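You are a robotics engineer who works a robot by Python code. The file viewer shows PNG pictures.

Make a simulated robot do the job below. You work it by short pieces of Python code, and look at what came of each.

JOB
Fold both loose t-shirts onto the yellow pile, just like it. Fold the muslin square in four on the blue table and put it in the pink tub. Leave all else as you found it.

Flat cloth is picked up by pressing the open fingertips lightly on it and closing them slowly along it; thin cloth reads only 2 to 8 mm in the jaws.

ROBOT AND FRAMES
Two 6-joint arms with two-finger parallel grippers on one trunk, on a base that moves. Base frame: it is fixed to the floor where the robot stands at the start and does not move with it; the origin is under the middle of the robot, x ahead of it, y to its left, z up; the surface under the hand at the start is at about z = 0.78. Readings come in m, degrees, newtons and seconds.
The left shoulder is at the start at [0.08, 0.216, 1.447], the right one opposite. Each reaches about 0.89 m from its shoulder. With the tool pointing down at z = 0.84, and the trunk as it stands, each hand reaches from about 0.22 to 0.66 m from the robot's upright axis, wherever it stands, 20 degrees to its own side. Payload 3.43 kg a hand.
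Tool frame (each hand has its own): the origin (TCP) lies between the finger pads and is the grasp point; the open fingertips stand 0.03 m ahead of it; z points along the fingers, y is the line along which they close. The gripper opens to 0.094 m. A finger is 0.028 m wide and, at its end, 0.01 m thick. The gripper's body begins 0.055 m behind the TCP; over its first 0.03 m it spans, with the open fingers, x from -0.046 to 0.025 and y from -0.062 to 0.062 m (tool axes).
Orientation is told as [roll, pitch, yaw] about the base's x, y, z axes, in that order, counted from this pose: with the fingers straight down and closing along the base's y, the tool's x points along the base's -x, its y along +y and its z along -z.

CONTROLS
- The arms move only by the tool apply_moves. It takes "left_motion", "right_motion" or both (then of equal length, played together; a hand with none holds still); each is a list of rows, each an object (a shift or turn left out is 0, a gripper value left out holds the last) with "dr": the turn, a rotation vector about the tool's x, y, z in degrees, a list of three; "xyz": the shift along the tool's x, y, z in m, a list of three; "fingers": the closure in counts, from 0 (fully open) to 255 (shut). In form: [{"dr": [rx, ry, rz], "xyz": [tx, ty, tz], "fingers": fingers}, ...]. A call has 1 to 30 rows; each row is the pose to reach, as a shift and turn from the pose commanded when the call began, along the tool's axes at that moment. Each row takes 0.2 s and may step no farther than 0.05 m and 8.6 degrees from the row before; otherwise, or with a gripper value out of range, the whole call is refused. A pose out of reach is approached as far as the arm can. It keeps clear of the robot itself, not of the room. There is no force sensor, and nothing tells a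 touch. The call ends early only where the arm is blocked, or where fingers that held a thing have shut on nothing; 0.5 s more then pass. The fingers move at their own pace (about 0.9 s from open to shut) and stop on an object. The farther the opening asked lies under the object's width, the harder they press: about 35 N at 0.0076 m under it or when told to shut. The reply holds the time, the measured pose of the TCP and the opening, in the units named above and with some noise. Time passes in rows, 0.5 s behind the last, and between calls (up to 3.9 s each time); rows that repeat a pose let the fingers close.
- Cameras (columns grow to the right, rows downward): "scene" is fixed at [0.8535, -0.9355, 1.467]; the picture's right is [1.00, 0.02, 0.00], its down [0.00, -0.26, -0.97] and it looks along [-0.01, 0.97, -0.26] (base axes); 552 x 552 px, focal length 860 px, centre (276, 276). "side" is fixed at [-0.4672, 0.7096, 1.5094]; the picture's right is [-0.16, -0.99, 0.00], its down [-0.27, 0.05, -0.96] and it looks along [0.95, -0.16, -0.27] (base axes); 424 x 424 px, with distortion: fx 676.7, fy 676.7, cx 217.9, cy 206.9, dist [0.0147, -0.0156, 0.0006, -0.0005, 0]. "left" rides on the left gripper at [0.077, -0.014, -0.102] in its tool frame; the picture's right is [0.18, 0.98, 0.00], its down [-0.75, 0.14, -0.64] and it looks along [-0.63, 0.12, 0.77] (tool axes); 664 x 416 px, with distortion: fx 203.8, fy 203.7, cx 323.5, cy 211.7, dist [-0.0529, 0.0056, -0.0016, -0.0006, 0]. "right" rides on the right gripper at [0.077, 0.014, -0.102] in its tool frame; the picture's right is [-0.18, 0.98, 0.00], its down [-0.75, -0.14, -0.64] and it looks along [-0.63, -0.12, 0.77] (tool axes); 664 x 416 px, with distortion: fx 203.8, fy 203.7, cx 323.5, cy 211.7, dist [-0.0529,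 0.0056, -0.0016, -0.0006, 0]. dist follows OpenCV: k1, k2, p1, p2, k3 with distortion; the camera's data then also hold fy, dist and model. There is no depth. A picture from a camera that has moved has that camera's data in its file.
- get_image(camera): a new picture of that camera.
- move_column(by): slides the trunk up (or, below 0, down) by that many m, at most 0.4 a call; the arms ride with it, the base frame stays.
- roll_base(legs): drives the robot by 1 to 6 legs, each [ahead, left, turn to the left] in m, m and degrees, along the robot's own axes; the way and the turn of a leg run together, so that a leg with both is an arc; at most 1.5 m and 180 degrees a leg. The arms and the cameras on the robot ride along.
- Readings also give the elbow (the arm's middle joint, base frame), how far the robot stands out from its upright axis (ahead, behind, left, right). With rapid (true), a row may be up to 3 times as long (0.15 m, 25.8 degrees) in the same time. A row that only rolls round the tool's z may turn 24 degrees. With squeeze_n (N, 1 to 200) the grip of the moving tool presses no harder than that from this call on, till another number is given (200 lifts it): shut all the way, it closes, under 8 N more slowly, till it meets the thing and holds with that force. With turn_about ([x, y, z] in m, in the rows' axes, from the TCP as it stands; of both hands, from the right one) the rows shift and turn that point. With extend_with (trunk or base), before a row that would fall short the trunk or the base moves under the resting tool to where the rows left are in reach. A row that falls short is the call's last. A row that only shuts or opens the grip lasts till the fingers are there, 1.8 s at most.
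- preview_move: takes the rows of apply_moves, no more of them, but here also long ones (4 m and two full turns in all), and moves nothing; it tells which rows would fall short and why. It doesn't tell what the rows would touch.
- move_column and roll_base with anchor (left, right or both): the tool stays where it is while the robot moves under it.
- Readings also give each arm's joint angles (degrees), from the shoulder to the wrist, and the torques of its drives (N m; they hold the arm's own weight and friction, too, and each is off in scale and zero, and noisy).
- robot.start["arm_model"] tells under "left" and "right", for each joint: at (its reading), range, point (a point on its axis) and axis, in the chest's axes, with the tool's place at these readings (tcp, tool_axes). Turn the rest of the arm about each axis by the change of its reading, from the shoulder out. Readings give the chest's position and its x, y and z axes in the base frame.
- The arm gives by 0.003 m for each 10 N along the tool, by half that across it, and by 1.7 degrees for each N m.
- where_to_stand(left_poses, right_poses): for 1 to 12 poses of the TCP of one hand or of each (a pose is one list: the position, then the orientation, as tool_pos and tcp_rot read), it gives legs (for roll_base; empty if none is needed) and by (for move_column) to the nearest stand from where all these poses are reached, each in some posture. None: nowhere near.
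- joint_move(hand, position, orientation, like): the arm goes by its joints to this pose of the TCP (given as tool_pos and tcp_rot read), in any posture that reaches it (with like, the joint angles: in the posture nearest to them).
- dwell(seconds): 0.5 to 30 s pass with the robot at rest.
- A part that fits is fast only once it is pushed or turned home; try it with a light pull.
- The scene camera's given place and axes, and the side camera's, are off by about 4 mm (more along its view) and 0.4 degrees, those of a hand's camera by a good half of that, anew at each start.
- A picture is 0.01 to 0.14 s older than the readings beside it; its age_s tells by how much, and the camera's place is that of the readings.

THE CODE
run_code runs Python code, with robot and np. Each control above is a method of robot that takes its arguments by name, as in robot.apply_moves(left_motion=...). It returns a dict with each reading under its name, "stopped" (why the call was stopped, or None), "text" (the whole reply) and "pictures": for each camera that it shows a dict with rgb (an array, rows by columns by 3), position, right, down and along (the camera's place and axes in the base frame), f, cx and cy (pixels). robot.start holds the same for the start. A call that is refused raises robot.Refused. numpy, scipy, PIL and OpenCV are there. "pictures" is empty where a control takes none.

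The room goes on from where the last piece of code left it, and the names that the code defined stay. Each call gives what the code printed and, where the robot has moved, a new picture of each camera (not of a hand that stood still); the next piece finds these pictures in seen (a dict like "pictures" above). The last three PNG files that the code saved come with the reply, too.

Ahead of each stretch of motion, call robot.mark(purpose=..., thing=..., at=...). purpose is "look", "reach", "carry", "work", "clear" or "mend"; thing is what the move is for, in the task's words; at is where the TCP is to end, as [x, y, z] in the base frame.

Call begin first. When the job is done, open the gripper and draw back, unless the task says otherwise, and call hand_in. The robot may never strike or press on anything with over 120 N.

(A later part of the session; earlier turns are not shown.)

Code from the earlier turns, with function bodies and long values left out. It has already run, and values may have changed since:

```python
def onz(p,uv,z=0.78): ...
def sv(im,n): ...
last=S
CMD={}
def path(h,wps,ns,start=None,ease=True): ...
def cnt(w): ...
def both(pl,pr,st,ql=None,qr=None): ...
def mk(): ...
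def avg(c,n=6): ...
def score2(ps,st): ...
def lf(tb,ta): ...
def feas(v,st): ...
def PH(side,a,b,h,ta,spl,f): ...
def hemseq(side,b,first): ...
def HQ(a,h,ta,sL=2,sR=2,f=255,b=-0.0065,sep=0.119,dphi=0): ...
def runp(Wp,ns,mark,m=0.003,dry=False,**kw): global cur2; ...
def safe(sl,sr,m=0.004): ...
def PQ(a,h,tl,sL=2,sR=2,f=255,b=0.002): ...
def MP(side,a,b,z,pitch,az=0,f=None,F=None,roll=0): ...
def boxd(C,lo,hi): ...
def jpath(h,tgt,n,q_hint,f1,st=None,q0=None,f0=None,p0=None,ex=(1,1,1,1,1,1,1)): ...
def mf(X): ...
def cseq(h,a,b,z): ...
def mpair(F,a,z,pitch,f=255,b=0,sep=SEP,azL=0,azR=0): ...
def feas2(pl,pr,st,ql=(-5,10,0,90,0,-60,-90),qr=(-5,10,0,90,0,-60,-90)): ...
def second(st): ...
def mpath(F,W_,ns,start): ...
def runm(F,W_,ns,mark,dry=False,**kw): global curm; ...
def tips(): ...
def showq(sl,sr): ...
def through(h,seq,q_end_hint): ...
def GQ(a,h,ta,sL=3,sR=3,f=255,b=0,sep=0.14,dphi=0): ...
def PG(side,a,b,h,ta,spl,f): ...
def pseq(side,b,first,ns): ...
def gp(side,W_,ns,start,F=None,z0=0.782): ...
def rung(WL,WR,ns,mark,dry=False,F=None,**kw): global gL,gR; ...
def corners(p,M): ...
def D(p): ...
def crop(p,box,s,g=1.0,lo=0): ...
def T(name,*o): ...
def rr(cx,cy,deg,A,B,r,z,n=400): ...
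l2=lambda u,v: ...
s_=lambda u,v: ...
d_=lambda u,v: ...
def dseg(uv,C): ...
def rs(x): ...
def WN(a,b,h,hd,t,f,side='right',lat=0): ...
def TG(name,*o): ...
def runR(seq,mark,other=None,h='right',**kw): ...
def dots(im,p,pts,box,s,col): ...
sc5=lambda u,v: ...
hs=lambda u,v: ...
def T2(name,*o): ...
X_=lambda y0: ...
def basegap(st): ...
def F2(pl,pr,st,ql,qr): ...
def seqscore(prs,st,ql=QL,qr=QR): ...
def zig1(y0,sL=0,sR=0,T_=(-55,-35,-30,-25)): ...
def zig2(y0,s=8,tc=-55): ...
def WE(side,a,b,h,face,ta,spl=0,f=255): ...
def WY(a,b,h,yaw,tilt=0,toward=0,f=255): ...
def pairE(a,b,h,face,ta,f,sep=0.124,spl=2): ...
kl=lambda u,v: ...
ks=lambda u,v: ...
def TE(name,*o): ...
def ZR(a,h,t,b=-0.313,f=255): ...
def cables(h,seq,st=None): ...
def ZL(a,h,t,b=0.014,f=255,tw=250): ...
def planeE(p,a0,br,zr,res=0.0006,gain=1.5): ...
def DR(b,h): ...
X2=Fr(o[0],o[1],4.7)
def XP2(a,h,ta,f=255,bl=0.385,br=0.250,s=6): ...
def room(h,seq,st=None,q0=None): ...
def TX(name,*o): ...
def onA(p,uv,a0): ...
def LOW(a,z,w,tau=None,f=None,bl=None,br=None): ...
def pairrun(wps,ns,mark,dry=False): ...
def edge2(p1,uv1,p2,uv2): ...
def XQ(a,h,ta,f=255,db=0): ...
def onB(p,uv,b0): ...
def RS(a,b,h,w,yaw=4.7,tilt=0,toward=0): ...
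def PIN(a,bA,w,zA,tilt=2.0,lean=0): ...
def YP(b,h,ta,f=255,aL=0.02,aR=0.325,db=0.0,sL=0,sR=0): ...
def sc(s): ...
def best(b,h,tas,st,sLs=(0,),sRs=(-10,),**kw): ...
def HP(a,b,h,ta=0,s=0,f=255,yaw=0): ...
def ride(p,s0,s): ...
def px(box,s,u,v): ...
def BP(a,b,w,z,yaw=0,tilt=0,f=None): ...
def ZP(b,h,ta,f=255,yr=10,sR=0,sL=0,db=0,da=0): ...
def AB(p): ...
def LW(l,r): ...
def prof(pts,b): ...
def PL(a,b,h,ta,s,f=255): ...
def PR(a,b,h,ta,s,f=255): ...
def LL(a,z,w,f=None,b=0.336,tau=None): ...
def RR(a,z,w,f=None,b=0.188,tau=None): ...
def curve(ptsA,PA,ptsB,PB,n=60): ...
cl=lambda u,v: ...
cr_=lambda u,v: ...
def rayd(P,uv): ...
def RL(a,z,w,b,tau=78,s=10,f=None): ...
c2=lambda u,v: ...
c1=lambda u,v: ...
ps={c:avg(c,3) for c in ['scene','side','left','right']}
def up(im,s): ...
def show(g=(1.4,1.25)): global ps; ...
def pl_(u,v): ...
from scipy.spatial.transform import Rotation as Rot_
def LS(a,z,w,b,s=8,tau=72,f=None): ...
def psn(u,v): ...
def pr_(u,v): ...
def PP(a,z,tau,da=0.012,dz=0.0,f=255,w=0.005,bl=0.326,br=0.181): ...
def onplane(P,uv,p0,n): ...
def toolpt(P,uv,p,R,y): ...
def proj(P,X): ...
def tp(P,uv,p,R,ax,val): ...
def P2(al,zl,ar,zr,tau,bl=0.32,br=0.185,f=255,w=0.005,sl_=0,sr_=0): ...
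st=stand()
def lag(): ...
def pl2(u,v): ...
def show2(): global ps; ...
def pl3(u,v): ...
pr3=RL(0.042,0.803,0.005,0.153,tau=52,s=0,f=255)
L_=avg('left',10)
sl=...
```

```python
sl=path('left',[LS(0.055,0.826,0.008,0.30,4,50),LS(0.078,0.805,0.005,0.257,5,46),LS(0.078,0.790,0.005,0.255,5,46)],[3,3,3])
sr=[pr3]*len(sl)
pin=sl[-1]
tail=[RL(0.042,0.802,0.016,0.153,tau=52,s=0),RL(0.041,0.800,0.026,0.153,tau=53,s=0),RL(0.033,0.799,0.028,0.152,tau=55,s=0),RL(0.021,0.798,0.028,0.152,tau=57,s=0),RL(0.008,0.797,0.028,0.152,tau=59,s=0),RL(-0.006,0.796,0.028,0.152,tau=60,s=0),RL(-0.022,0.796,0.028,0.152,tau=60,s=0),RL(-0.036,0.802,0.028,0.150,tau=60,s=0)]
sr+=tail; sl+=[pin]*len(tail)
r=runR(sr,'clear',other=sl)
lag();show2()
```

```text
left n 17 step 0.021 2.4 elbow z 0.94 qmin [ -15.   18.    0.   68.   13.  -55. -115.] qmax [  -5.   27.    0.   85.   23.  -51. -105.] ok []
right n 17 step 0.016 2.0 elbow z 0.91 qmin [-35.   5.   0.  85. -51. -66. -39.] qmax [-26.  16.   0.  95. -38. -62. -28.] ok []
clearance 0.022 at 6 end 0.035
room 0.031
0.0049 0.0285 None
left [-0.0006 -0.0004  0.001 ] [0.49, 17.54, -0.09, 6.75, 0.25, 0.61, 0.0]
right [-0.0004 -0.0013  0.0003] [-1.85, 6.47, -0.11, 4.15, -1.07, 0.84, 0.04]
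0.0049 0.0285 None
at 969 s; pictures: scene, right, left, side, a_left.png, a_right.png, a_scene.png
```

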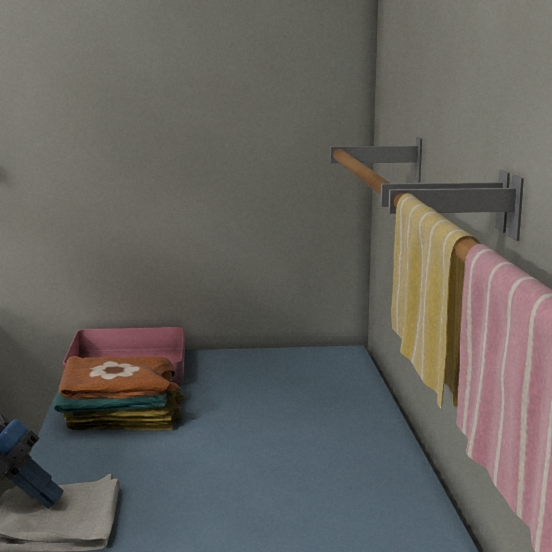

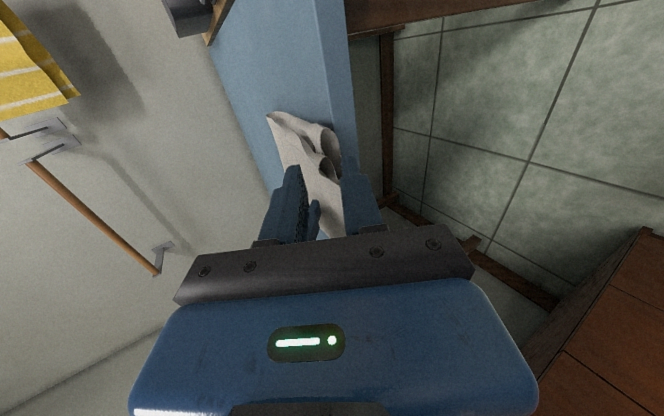

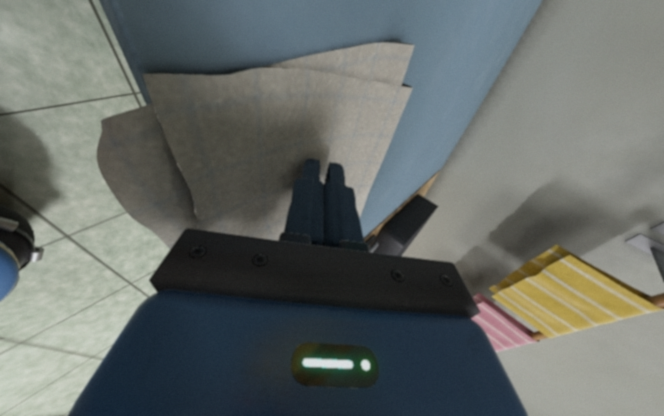

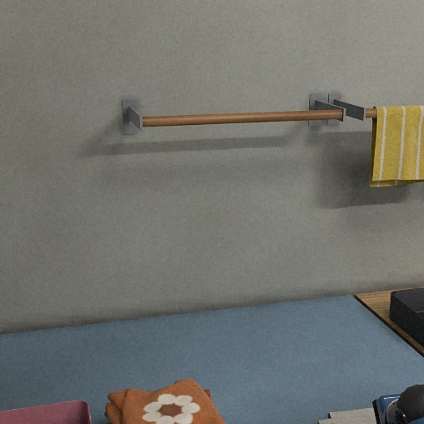

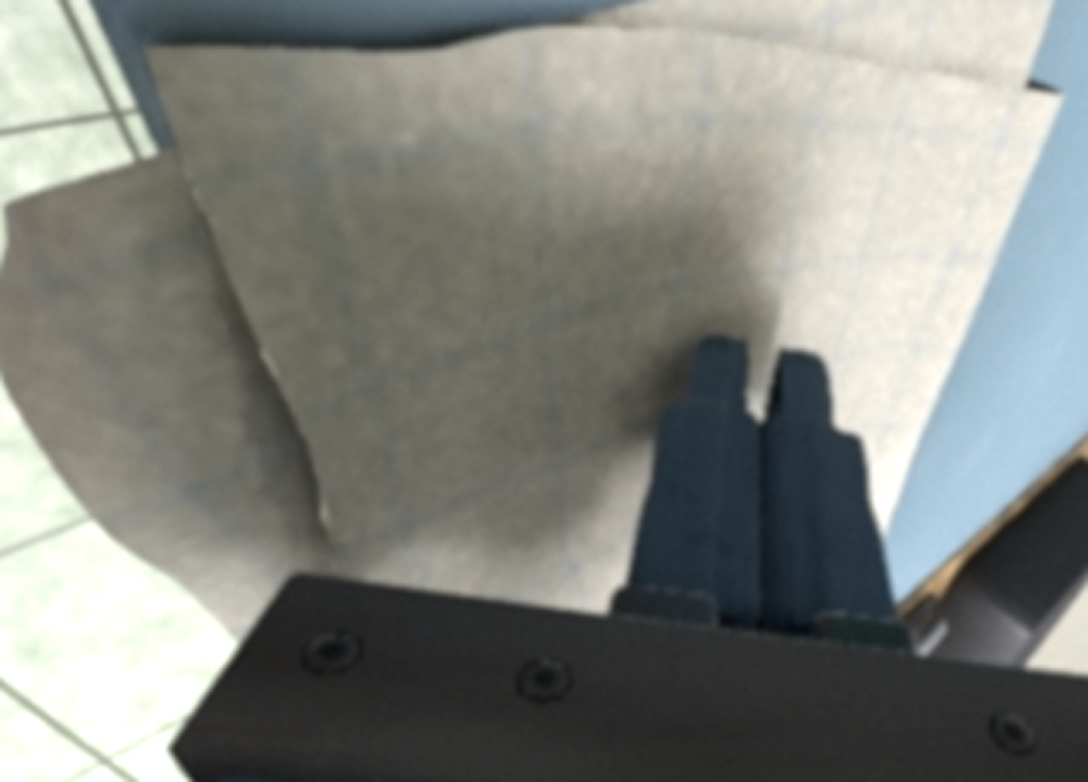

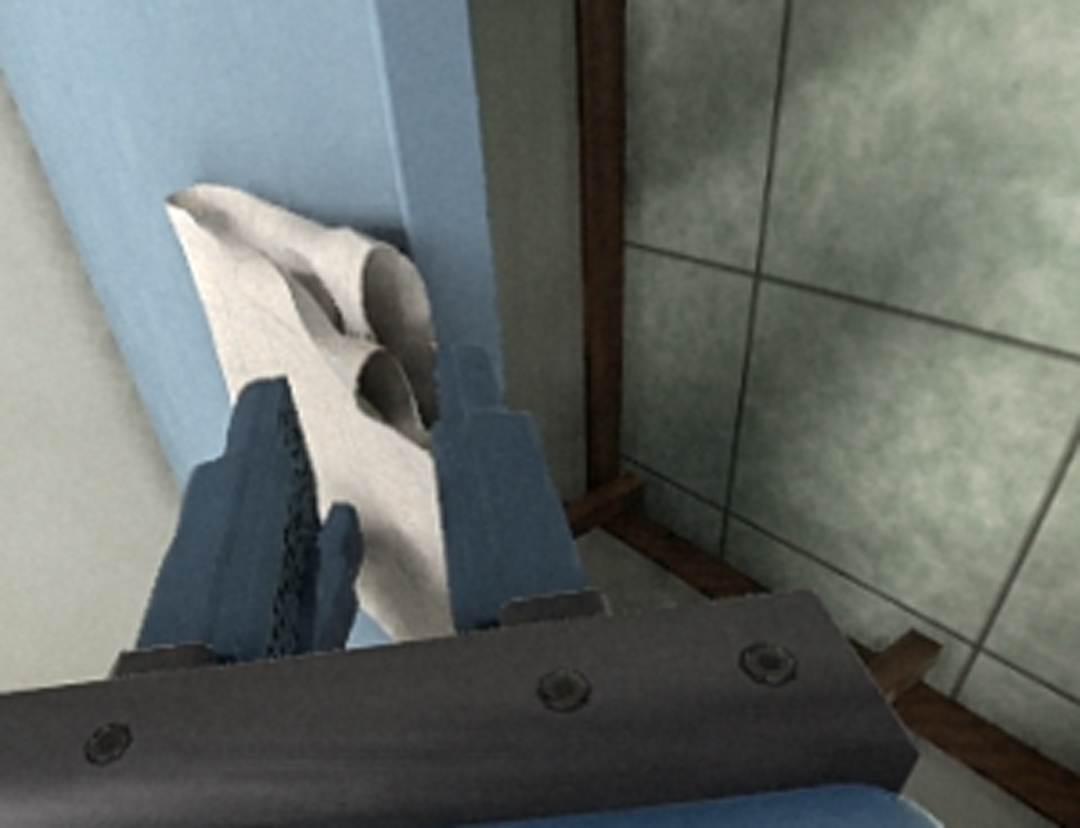

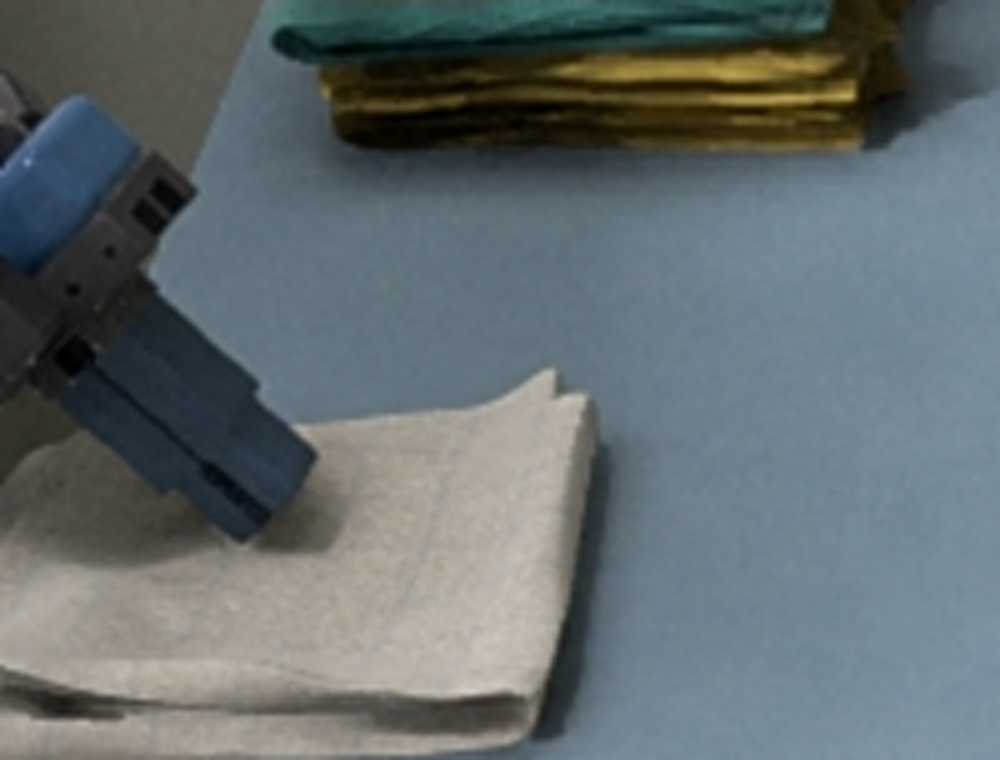

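```python
L_=ps['left'];R_=ps['right'];S_=ps['scene']
for nm,uv in dict(L4c=(145,73),L3c=(101,120),L3s=(150,104),innerfar=(414,45),outerfar=(412,87),L4e=(196,218),L3e=(125,210),L3e2=(168,247)).items():
    print(nm,[np.round(AB(onz(L_,uv,z)[0]),3) for z in (0.765,0.778,0.783,0.79)])
def pr3_(u,v): return px((220,60),3.6,u,v)
for nm,uv in dict(O=(167,203),l12=(385,243),l34=(378,347),f12=(210,185)).items():
    print(nm,[np.round(AB(onz(R_,pr3_(*uv),z)[0]),3) for z in (0.783,0.788,0.793)])
def RT(a,b,z,psi,tau,w=0.094):
    ps_=np.radians(psi+X2.deg); t=np.radians(tau)
    zt=np.array([np.sin(t)*np.cos(ps_),np.sin(t)*np.sin(ps_),-np.cos(t)]); xt=np.array([np.cos(t)*np.cos(ps_),np.cos(t)*np.sin(ps_),np.sin(t)])
    R=np.stack([xt,np.cross(zt,xt),zt],1)
    c=np.r_[X2.o+a*X2.a+b*X2.b,z]   # lowest edge of the fingertips
    return (c+xt*0.014-zt*0.03,R,cnt(w))
park=LS(-0.07,0.80,0.06,0.40,0,66)
for tau in (35,45):
  for psi,a,b in [(88,0.08,0.225),(65,0.095,0.23),(43,0.105,0.235),(20,0.09,0.245),(-2,0.06,0.25)]:
    p=RT(a,b,0.784,psi,tau); o=both(park,p,st,[-5,10,0,90,0,-60,-90],[-30,10,0,80,-40,-60,40])
    print(tau,psi,feas2(park,p,st,qr=(-30,10,0,80,-40,-60,40)),np.round(o[1][0]))
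```

```text
L4c [array([0.   , 0.324, 0.765]), array([-0.002,  0.327,  0.778]), array([-0.002,  0.328,  0.783]), array([-0.004,  0.329,  0.79 ])]
L3c [array([-0.02 ,  0.311,  0.765]), array([-0.019,  0.315,  0.778]), array([-0.019,  0.317,  0.783]), array([-0.019,  0.319,  0.79 ])]
L3s [array([-0.002,  0.313,  0.765]), array([-0.004,  0.317,  0.778]), array([-0.005,  0.319,  0.783]), array([-0.006,  0.321,  0.79 ])]
innerfar [array([0.212, 0.334, 0.765]), array([0.184, 0.336, 0.778]), array([0.173, 0.336, 0.783]), array([0.159, 0.337, 0.79 ])]
outerfar [array([0.242, 0.295, 0.765]), array([0.211, 0.302, 0.778]), array([0.198, 0.304, 0.783]), array([0.182, 0.308, 0.79 ])]
L4e [array([-0.005,  0.246,  0.765]), array([-0.006,  0.258,  0.778]), array([-0.007,  0.263,  0.783]), array([-0.008,  0.27 ,  0.79 ])]
L3e [array([-0.031,  0.27 ,  0.765]), array([-0.029,  0.28 ,  0.778]), array([-0.029,  0.283,  0.783]), array([-0.028,  0.288,  0.79 ])]
L3e2 [array([-0.026,  0.234,  0.765]), array([-0.025,  0.248,  0.778]), array([-0.024,  0.253,  0.783]), array([-0.024,  0.26 ,  0.79 ])]
O [array([0.223, 0.148, 0.783]), array([0.201, 0.143, 0.788]), array([0.178, 0.139, 0.793])]
l12 [array([0.011, 0.128, 0.783]), array([0.001, 0.125, 0.788]), array([-0.009,  0.122,  0.793])]
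l34 [array([0.026, 0.161, 0.783]), array([0.015, 0.155, 0.788]), array([0.005, 0.15 , 0.793])]
f12 [array([0.143, 0.13 , 0.783]), array([0.126, 0.127, 0.788]), array([0.108, 0.124, 0.793])]
35 88 ok 196/125/ 28 [ -7.  45.   0.  42.  32. -71. 113.]
35 65 ok 180/121/ 28 [-10.  39.   0.  53.  22. -64. 140.]
35 43 ok 157/113/ 28 [-14.  37.   0.  56.   6. -58. 170.]
35 20 ok 118/101/ 28 [ -21.   37.    0.   56.  -14.  -61. -156.]
35 -2 ok  77/ 88/ 28 [ -27.   39.    0.   52.  -28.  -69. -126.]
45 88 ok 198/129/ 28 [ -4.  41.   0.  44.  43. -68. 106.]
45 65 ok 190/124/ 28 [ -8.  33.   0.  58.  30. -57. 134.]
45 43 ok 161/114/ 28 [-14.  31.   0.  63.   9. -49. 168.]
45 20 ok 119/ 98/ 28 [ -22.   31.    0.   62.  -20.  -52. -152.]
45 -2 ok  71/ 82/ 28 [ -30.   35.    0.   55.  -38.  -64. -119.]
at 969 s; pictures: none, as the robot has not moved
```

```python
def RT(a,b,z,psi,tau,w=0.094):
    ps_=np.radians(psi+X2.deg); t=np.radians(tau)
    zt=np.array([np.sin(t)*np.cos(ps_),np.sin(t)*np.sin(ps_),-np.cos(t)]); up_=np.array([np.cos(t)*np.cos(ps_),np.cos(t)*np.sin(ps_),np.sin(t)])
    xt=-up_; R=np.stack([xt,np.cross(zt,xt),zt],1)
    c=np.r_[X2.o+a*X2.a+b*X2.b,z]
    return (c+up_*0.014-zt*0.03,R,cnt(w))
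park=LS(-0.055,0.775,0.06,0.385,0,68)
for psi,a,b in [(86,0.08,0.225),(65,0.095,0.23),(43,0.105,0.235),(20,0.09,0.245),(-4,0.06,0.25)]:
    p=RT(a,b,0.783,psi,33); o=both(park,p,st,[-5,10,0,90,0,-60,-90],[-20,35,0,55,0,-60,0])
    print(psi,feas2(park,p,st,qr=(-20,35,0,55,0,-60,0)),np.round(o[1][0]))
T0=RT(0.08,0.225,0.805,86,33)
Rn=CMD['right'][1]
print('turn',np.degrees(Rot_.from_matrix(Rn.T@T0[1]).magnitude()))
def mixR(R0,R1,t): return R0@Rot_.from_rotvec(t*Rot_.from_matrix(R0.T@R1).as_rotvec()).as_matrix()
mid=(np.r_[X2.o+0.0*X2.a+0.15*X2.b,0.875],mixR(Rn,T0[1],0.45),cnt(0.07))
sr=path('right',[mid,RT(0.078,0.218,0.83,84,33),T0],[6,6,2])
sl=path('left',[LS(0.072,0.818,0.01,0.27,4,48),LS(0.02,0.83,0.03,0.35,2,58),park],[2,4,4]); sl+=[park]*(len(sr)-len(sl))
print(safe(sl,sr), cables('right',sr), cables('left',sl))
```

```text
86 ok 168/124/ 46 [ -8.  44.   0.  43.  29. -71. -64.]
65 ok 154/120/ 46 [-11.  40.   0.  51.  20. -65. -39.]
43 ok 141/113/ 46 [-15.  39.   0.  53.   5. -60. -10.]
20 ok 107/101/ 46 [-21.  39.   0.  54. -13. -62.  24.]
-4 ok  59/ 88/ 46 [-27.  41.   0.  49. -27. -70.  56.]
turn 66.80737979625772
left n 14 step 0.028 2.5 elbow z 0.91 qmin [ -14.    3.    0.   72.   13.  -54. -140.] qmax [   5.   26.    0.   91.   47.  -37. -105.] ok []
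right n 14 step 0.022 6.1 elbow z 0.91 qmin [-33.   6.   0.  49. -43. -83. -61.] qmax [ -8.  44.   0. 103.  29. -68. -34.] ok []
clearance 0.048 at 0 end 0.168
room 0.046
True 0.076 0.114
at 969 s; pictures: scene, side
```

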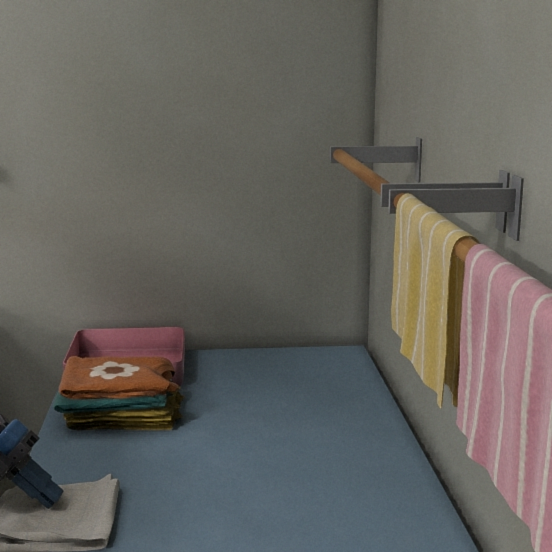

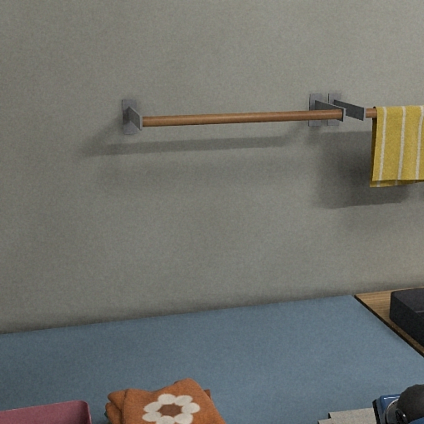

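```python
r=runR(sr,'reach',other=sl)
lag()
ps={c:avg(c,4) for c in ['scene','left','right']}
sv(crop(ps['right'],(110,0,560,300),2.5,1.25),'a_right.png')
sv(crop(ps['left'],(220,120,440,270),4.5,1.4),'a_left.png')
sv(crop(ps['scene'],(0,400,200,552),5,1.4),'a_scene.png')
```

```text
left n 14 step 0.028 2.5 elbow z 0.91 qmin [ -14.    3.    0.   72.   13.  -54. -140.] qmax [   5.   26.    0.   91.   47.  -37. -105.] ok []
right n 14 step 0.022 6.1 elbow z 0.91 qmin [-33.   6.   0.  49. -43. -83. -61.] qmax [ -8.  44.   0. 103.  29. -68. -34.] ok []
clearance 0.048 at 0 end 0.168
room 0.046
0.06 0.094 None
left [-0.0007 -0.      0.0004] [0.46, 10.62, -0.08, 6.74, 0.76, 0.51, -0.05]
right [-0.0003 -0.0009  0.0002] [-1.41, 12.94, 0.4, 4.32, 0.57, 0.61, 0.13]
at 973 s; pictures: scene, right, left, side, a_right.png, a_left.png, a_scene.png
```

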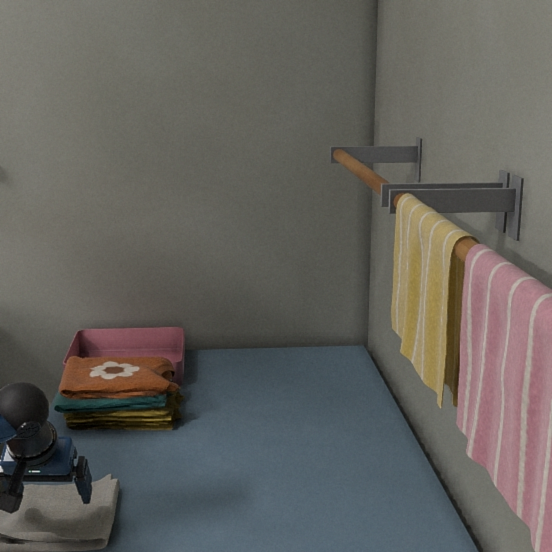

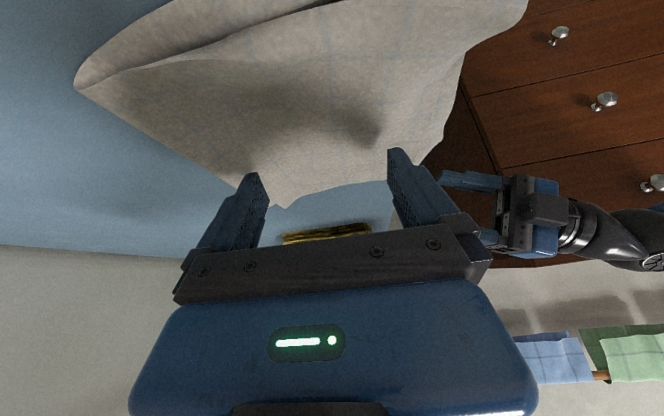

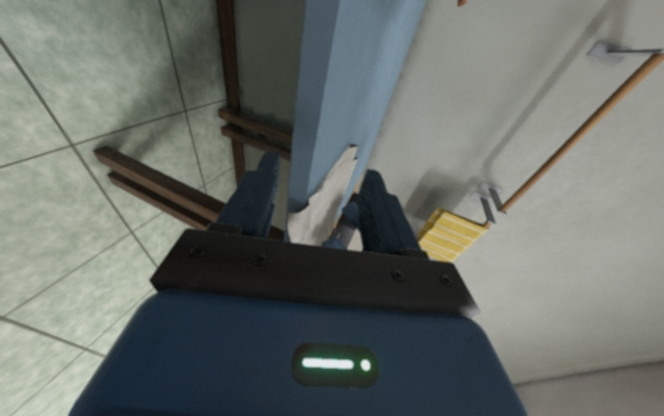

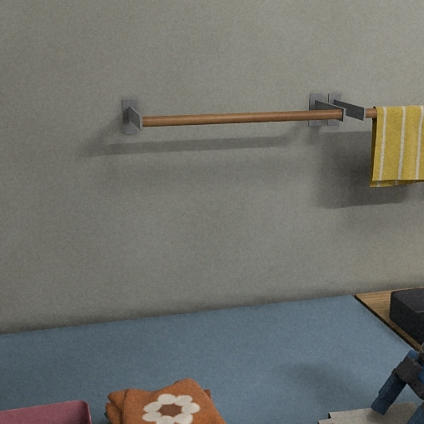

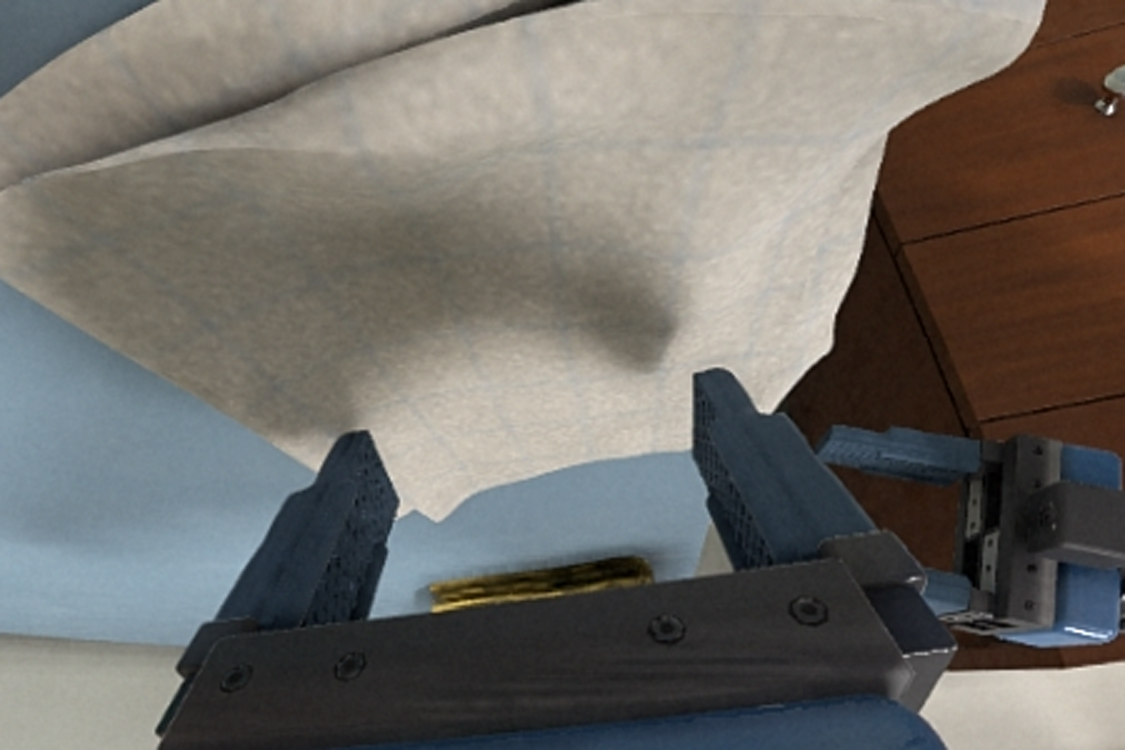

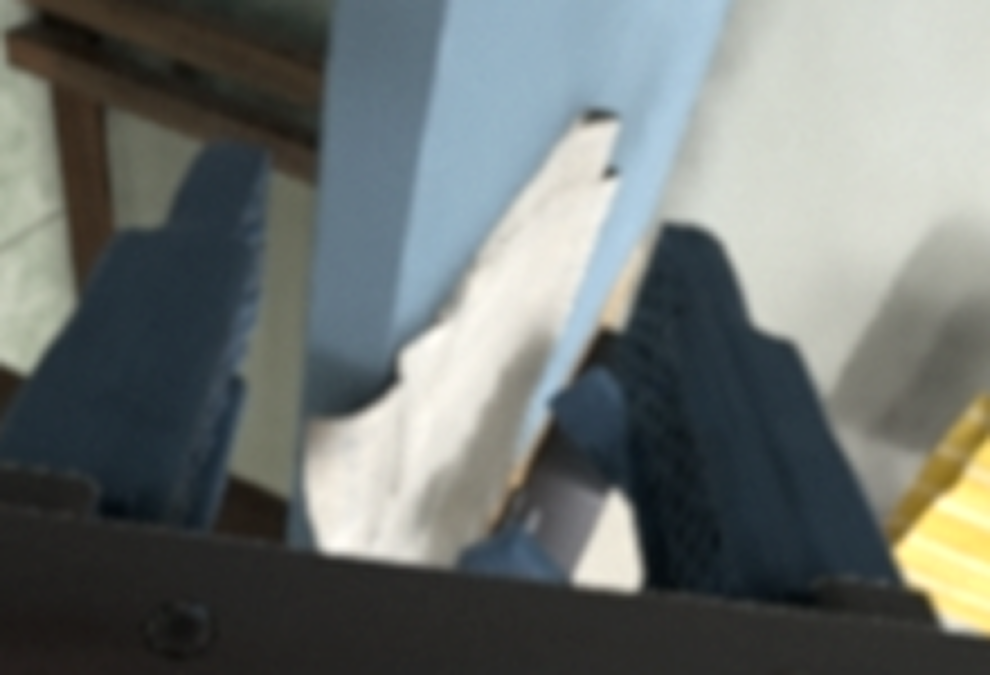

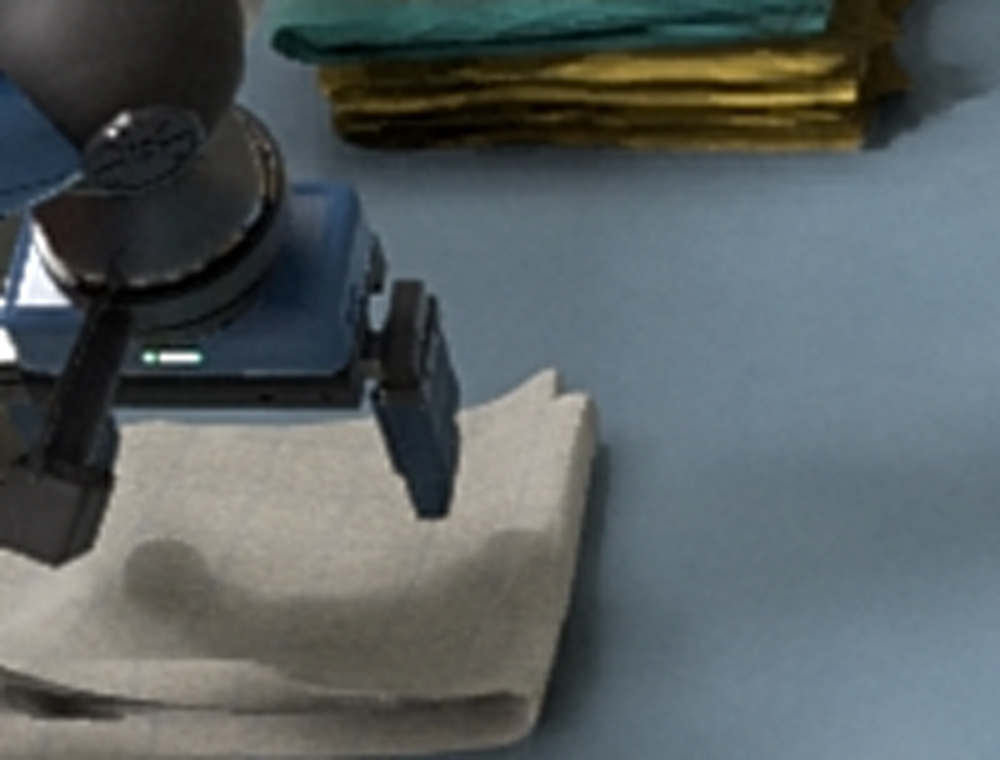

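```python
sr=[RT(0.08,0.225,z,86,33) for z in (0.795,0.787,0.7825)]
r=runR(sr,'work')
lag()
```

```text
right n 3 step 0.010 0.0 elbow z 1.04 qmin [ -8.  44.   0.  43.  29. -74. -64.] qmax [ -8.  44.   0.  46.  29. -71. -62.] ok []
clearance 0.169 at 0 end 0.169
room 0.054
0.06 0.094 None
left [-0.0009 -0.      0.0008] [0.5, 10.18, -0.08, 6.63, 0.78, 0.52, -0.05]
right [-0.0001 -0.0005  0.0008] [-0.86, 13.09, 0.2, 4.41, 0.73, 0.69, -0.01]
at 974 s; pictures: scene, right, side, a_left.png, a_right.png, a_scene.png
```

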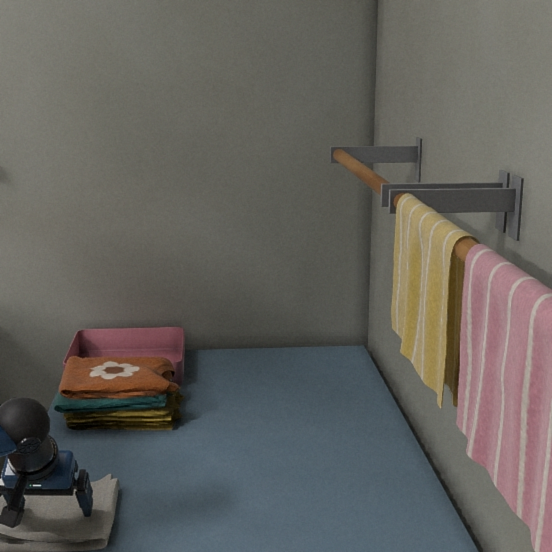

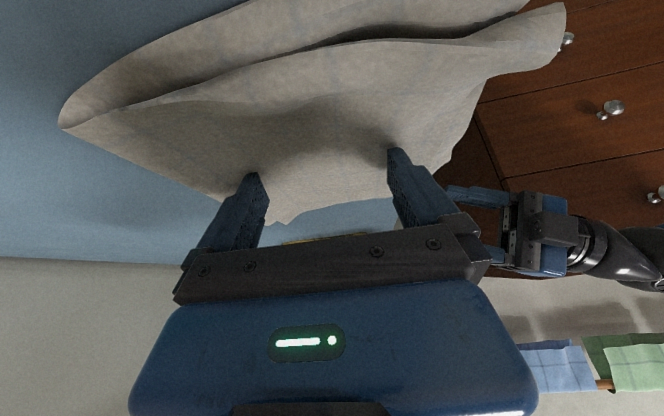

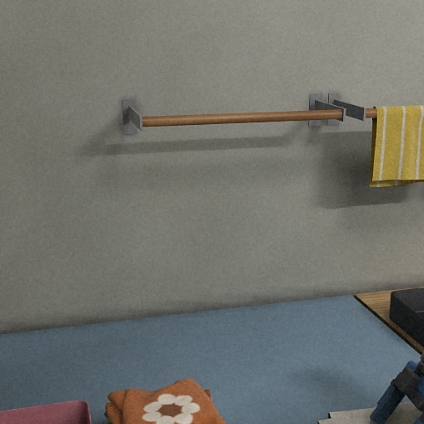

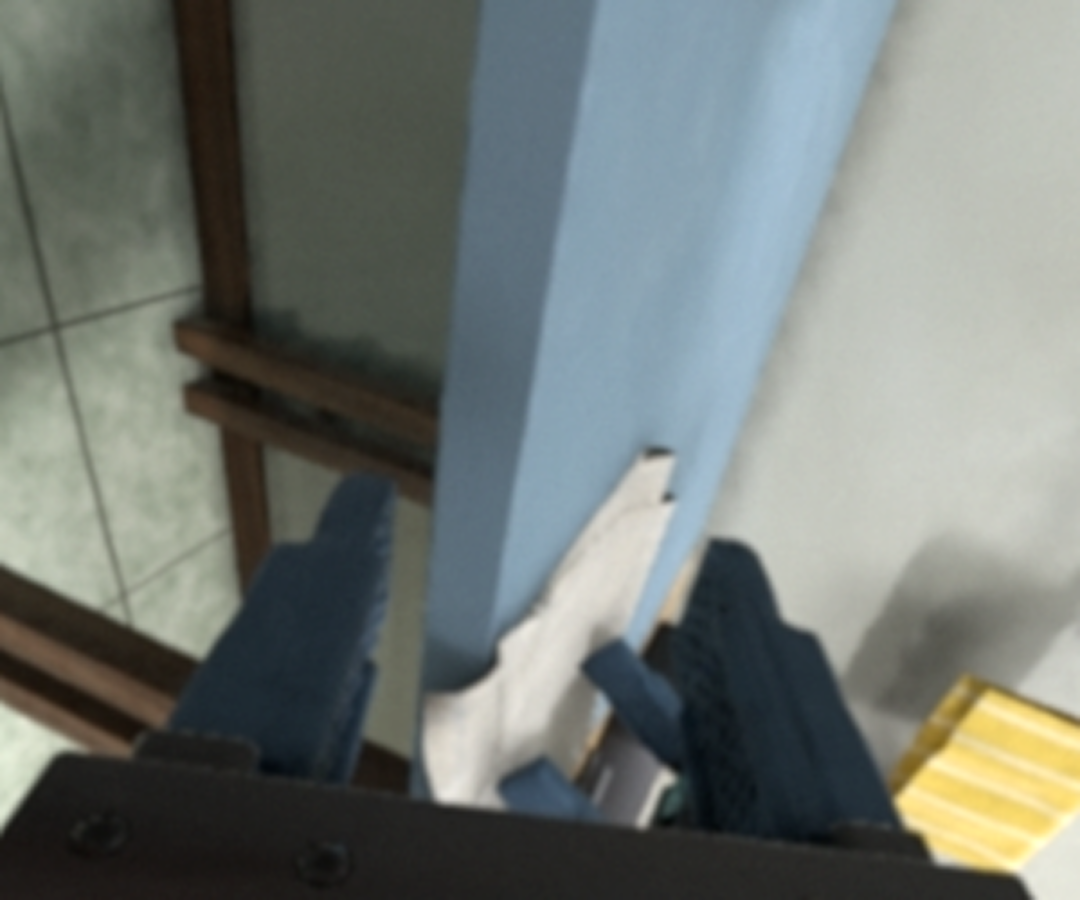

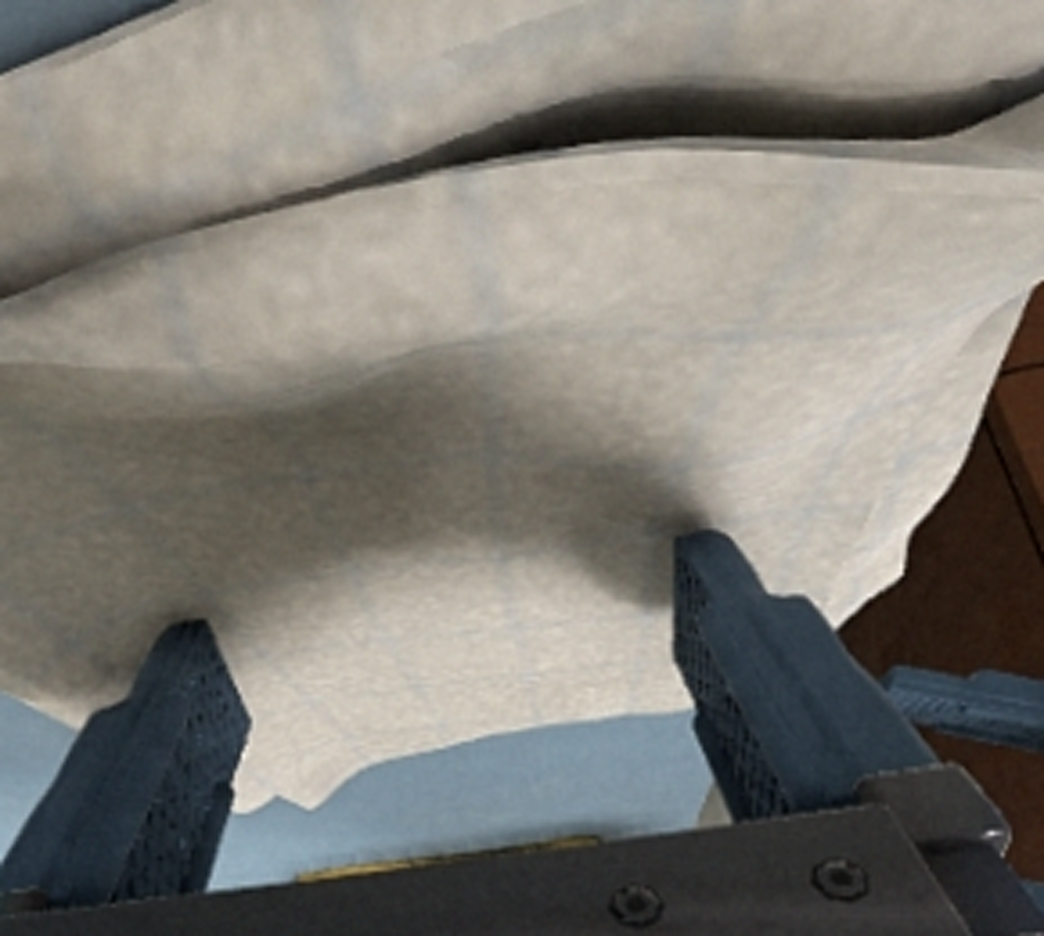

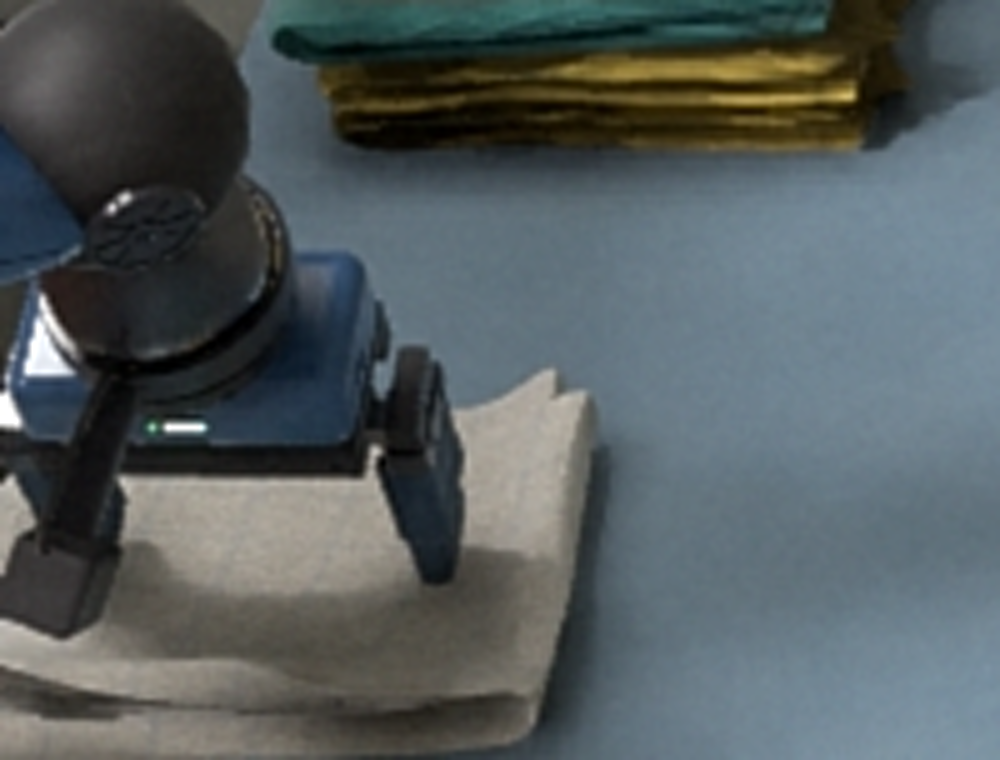

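```python
r=runR([RT(0.08,0.225,0.780,86,33)],'work')
lag()
print(last['right_tcp_rot'], np.round(np.degrees(Rot_.from_matrix(CMD['right'][1]).as_rotvec()),1))
import os
for f_ in ('a_left.png','a_right.png','a_scene.png'): pass
```

```text
right n 1 step 0.002 0.0 elbow z 1.04 qmin [ -8.  45.   0.  42.  29. -71. -64.] qmax [ -8.  45.   0.  42.  29. -71. -64.] ok []
clearance 0.168 at 0 end 0.168
room 0.052
0.06 0.094 None
left [-0.0013 -0.0004  0.0011] [0.44, 10.18, -0.12, 6.65, 0.72, 0.51, -0.04]
right [-0.0002 -0.0005  0.0028] [-0.63, 12.45, 0.56, 2.99, 0.36, 0.51, -0.04]
[-0.1, -33.2, 90.9] [-109.3  107.9   32.4]
at 974 s; pictures: scene, side, a_left.png, a_right.png, a_scene.png
```

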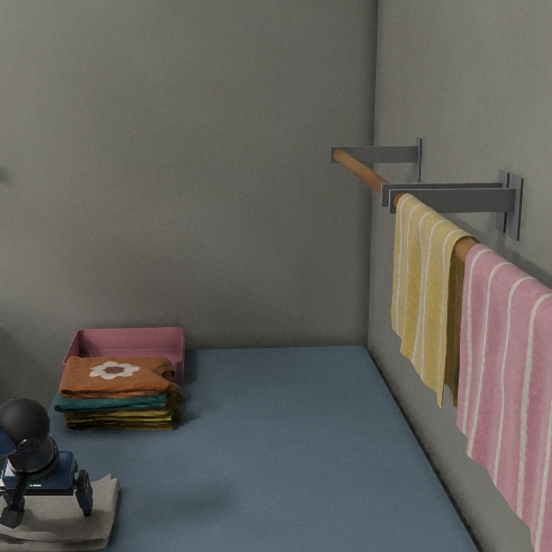

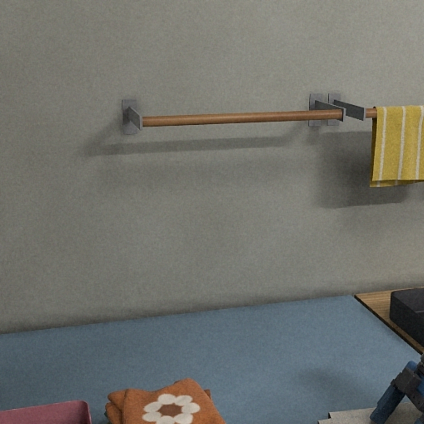

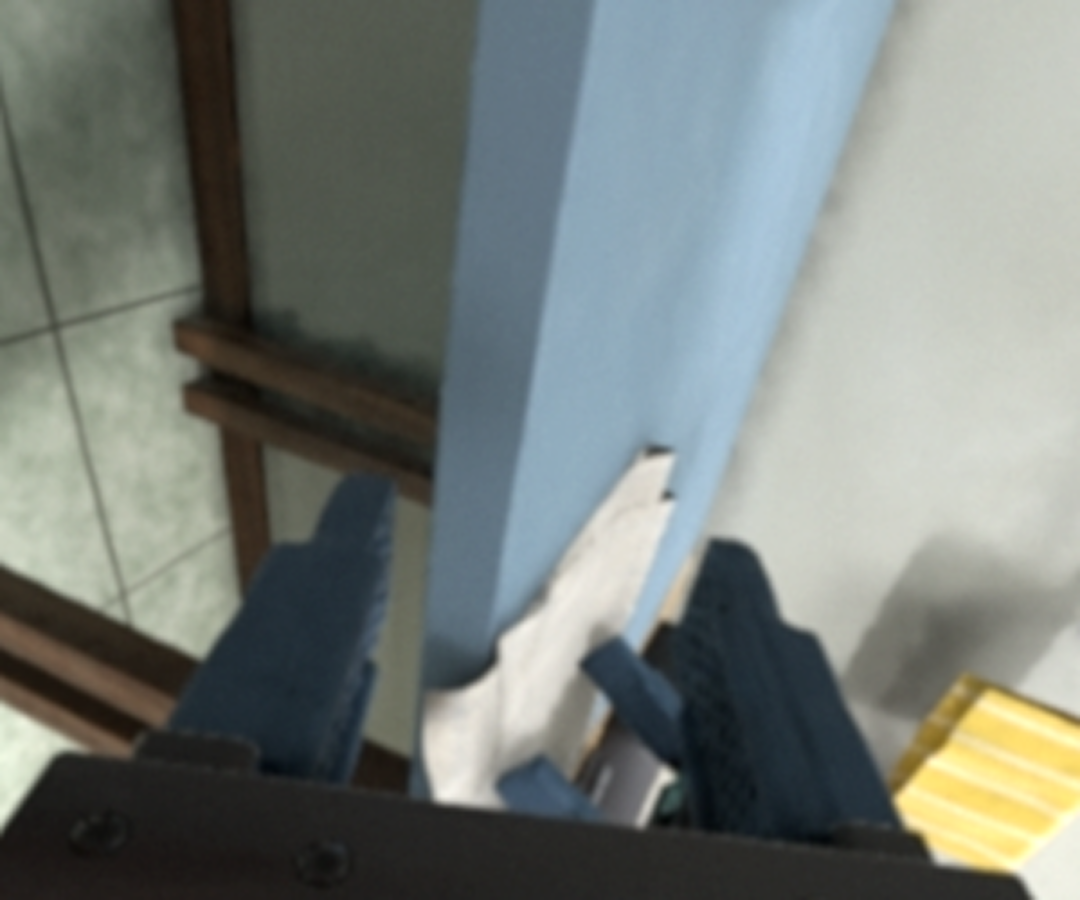

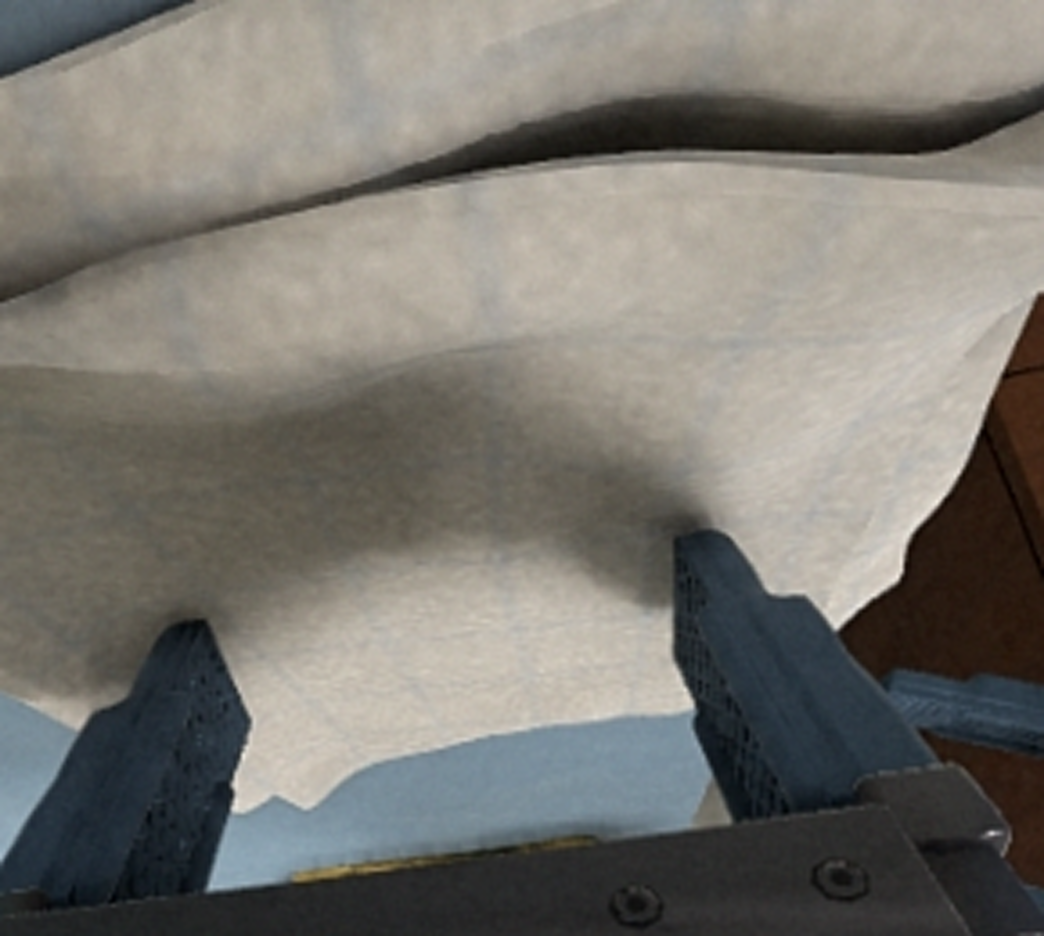

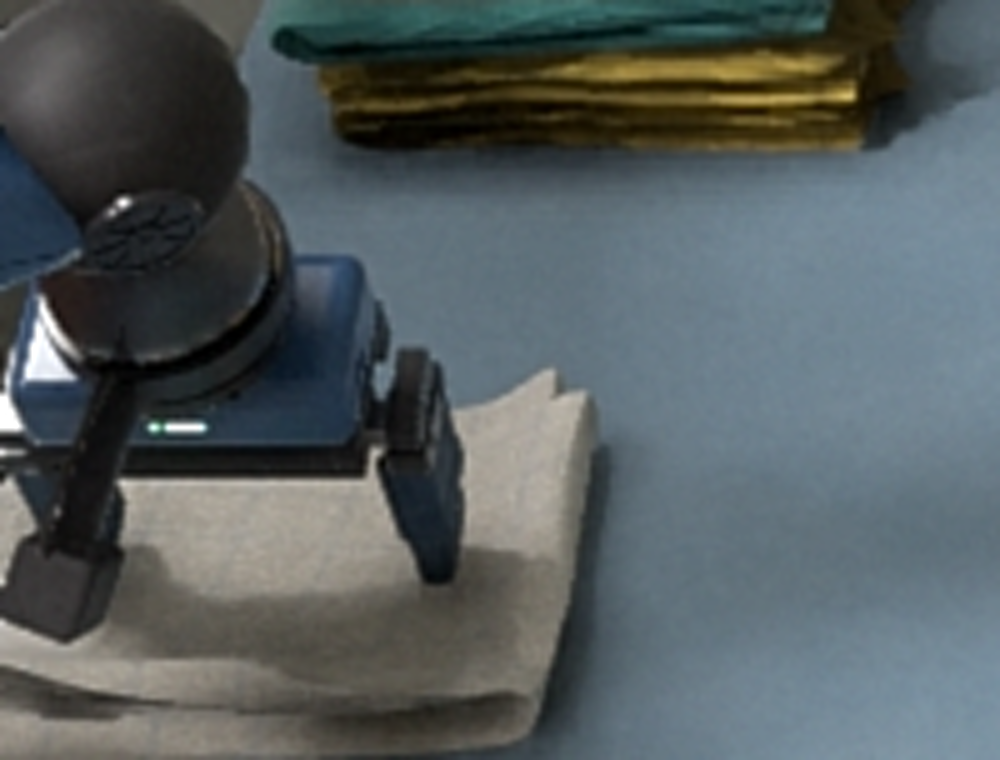

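```python
sr=[RT(a,b,0.780,psi,33) for a,b,psi in [(0.086,0.225,85),(0.096,0.226,82),(0.106,0.227,77),(0.112,0.229,70),(0.115,0.231,63),(0.116,0.233,56),(0.116,0.235,49),(0.116,0.236,43)]]
r=runR(sr,'work')
lag()
def show3():
    global ps
    ps={c:avg(c,3) for c in ['scene','left','right']}
    sv(crop(ps['right'],(30,0,630,260),1.9,1.25),'a_right.png')
    sv(crop(ps['left'],(220,120,440,270),4.5,1.4),'a_left.png')
    sv(crop(ps['scene'],(0,400,200,552),5,1.4),'a_scene.png')
show3()
```

```text
right n 8 step 0.010 7.0 elbow z 1.02 qmin [-14.  42.   0.  36.   6. -69. -64.] qmax [ -8.  48.   0.  48.  29. -57. -11.] ok []
clearance 0.146 at 7 end 0.146
room 0.052
0.06 0.094 None
left [-0.0013 -0.0002  0.0011] [0.52, 10.14, -0.12, 6.67, 0.78, 0.51, -0.06]
right [-0.0005 -0.0009  0.0028] [-1.01, 11.71, 0.23, 3.43, 0.07, 0.72, 0.1]
at 976 s; pictures: scene, right, side, a_right.png, a_left.png, a_scene.png
```

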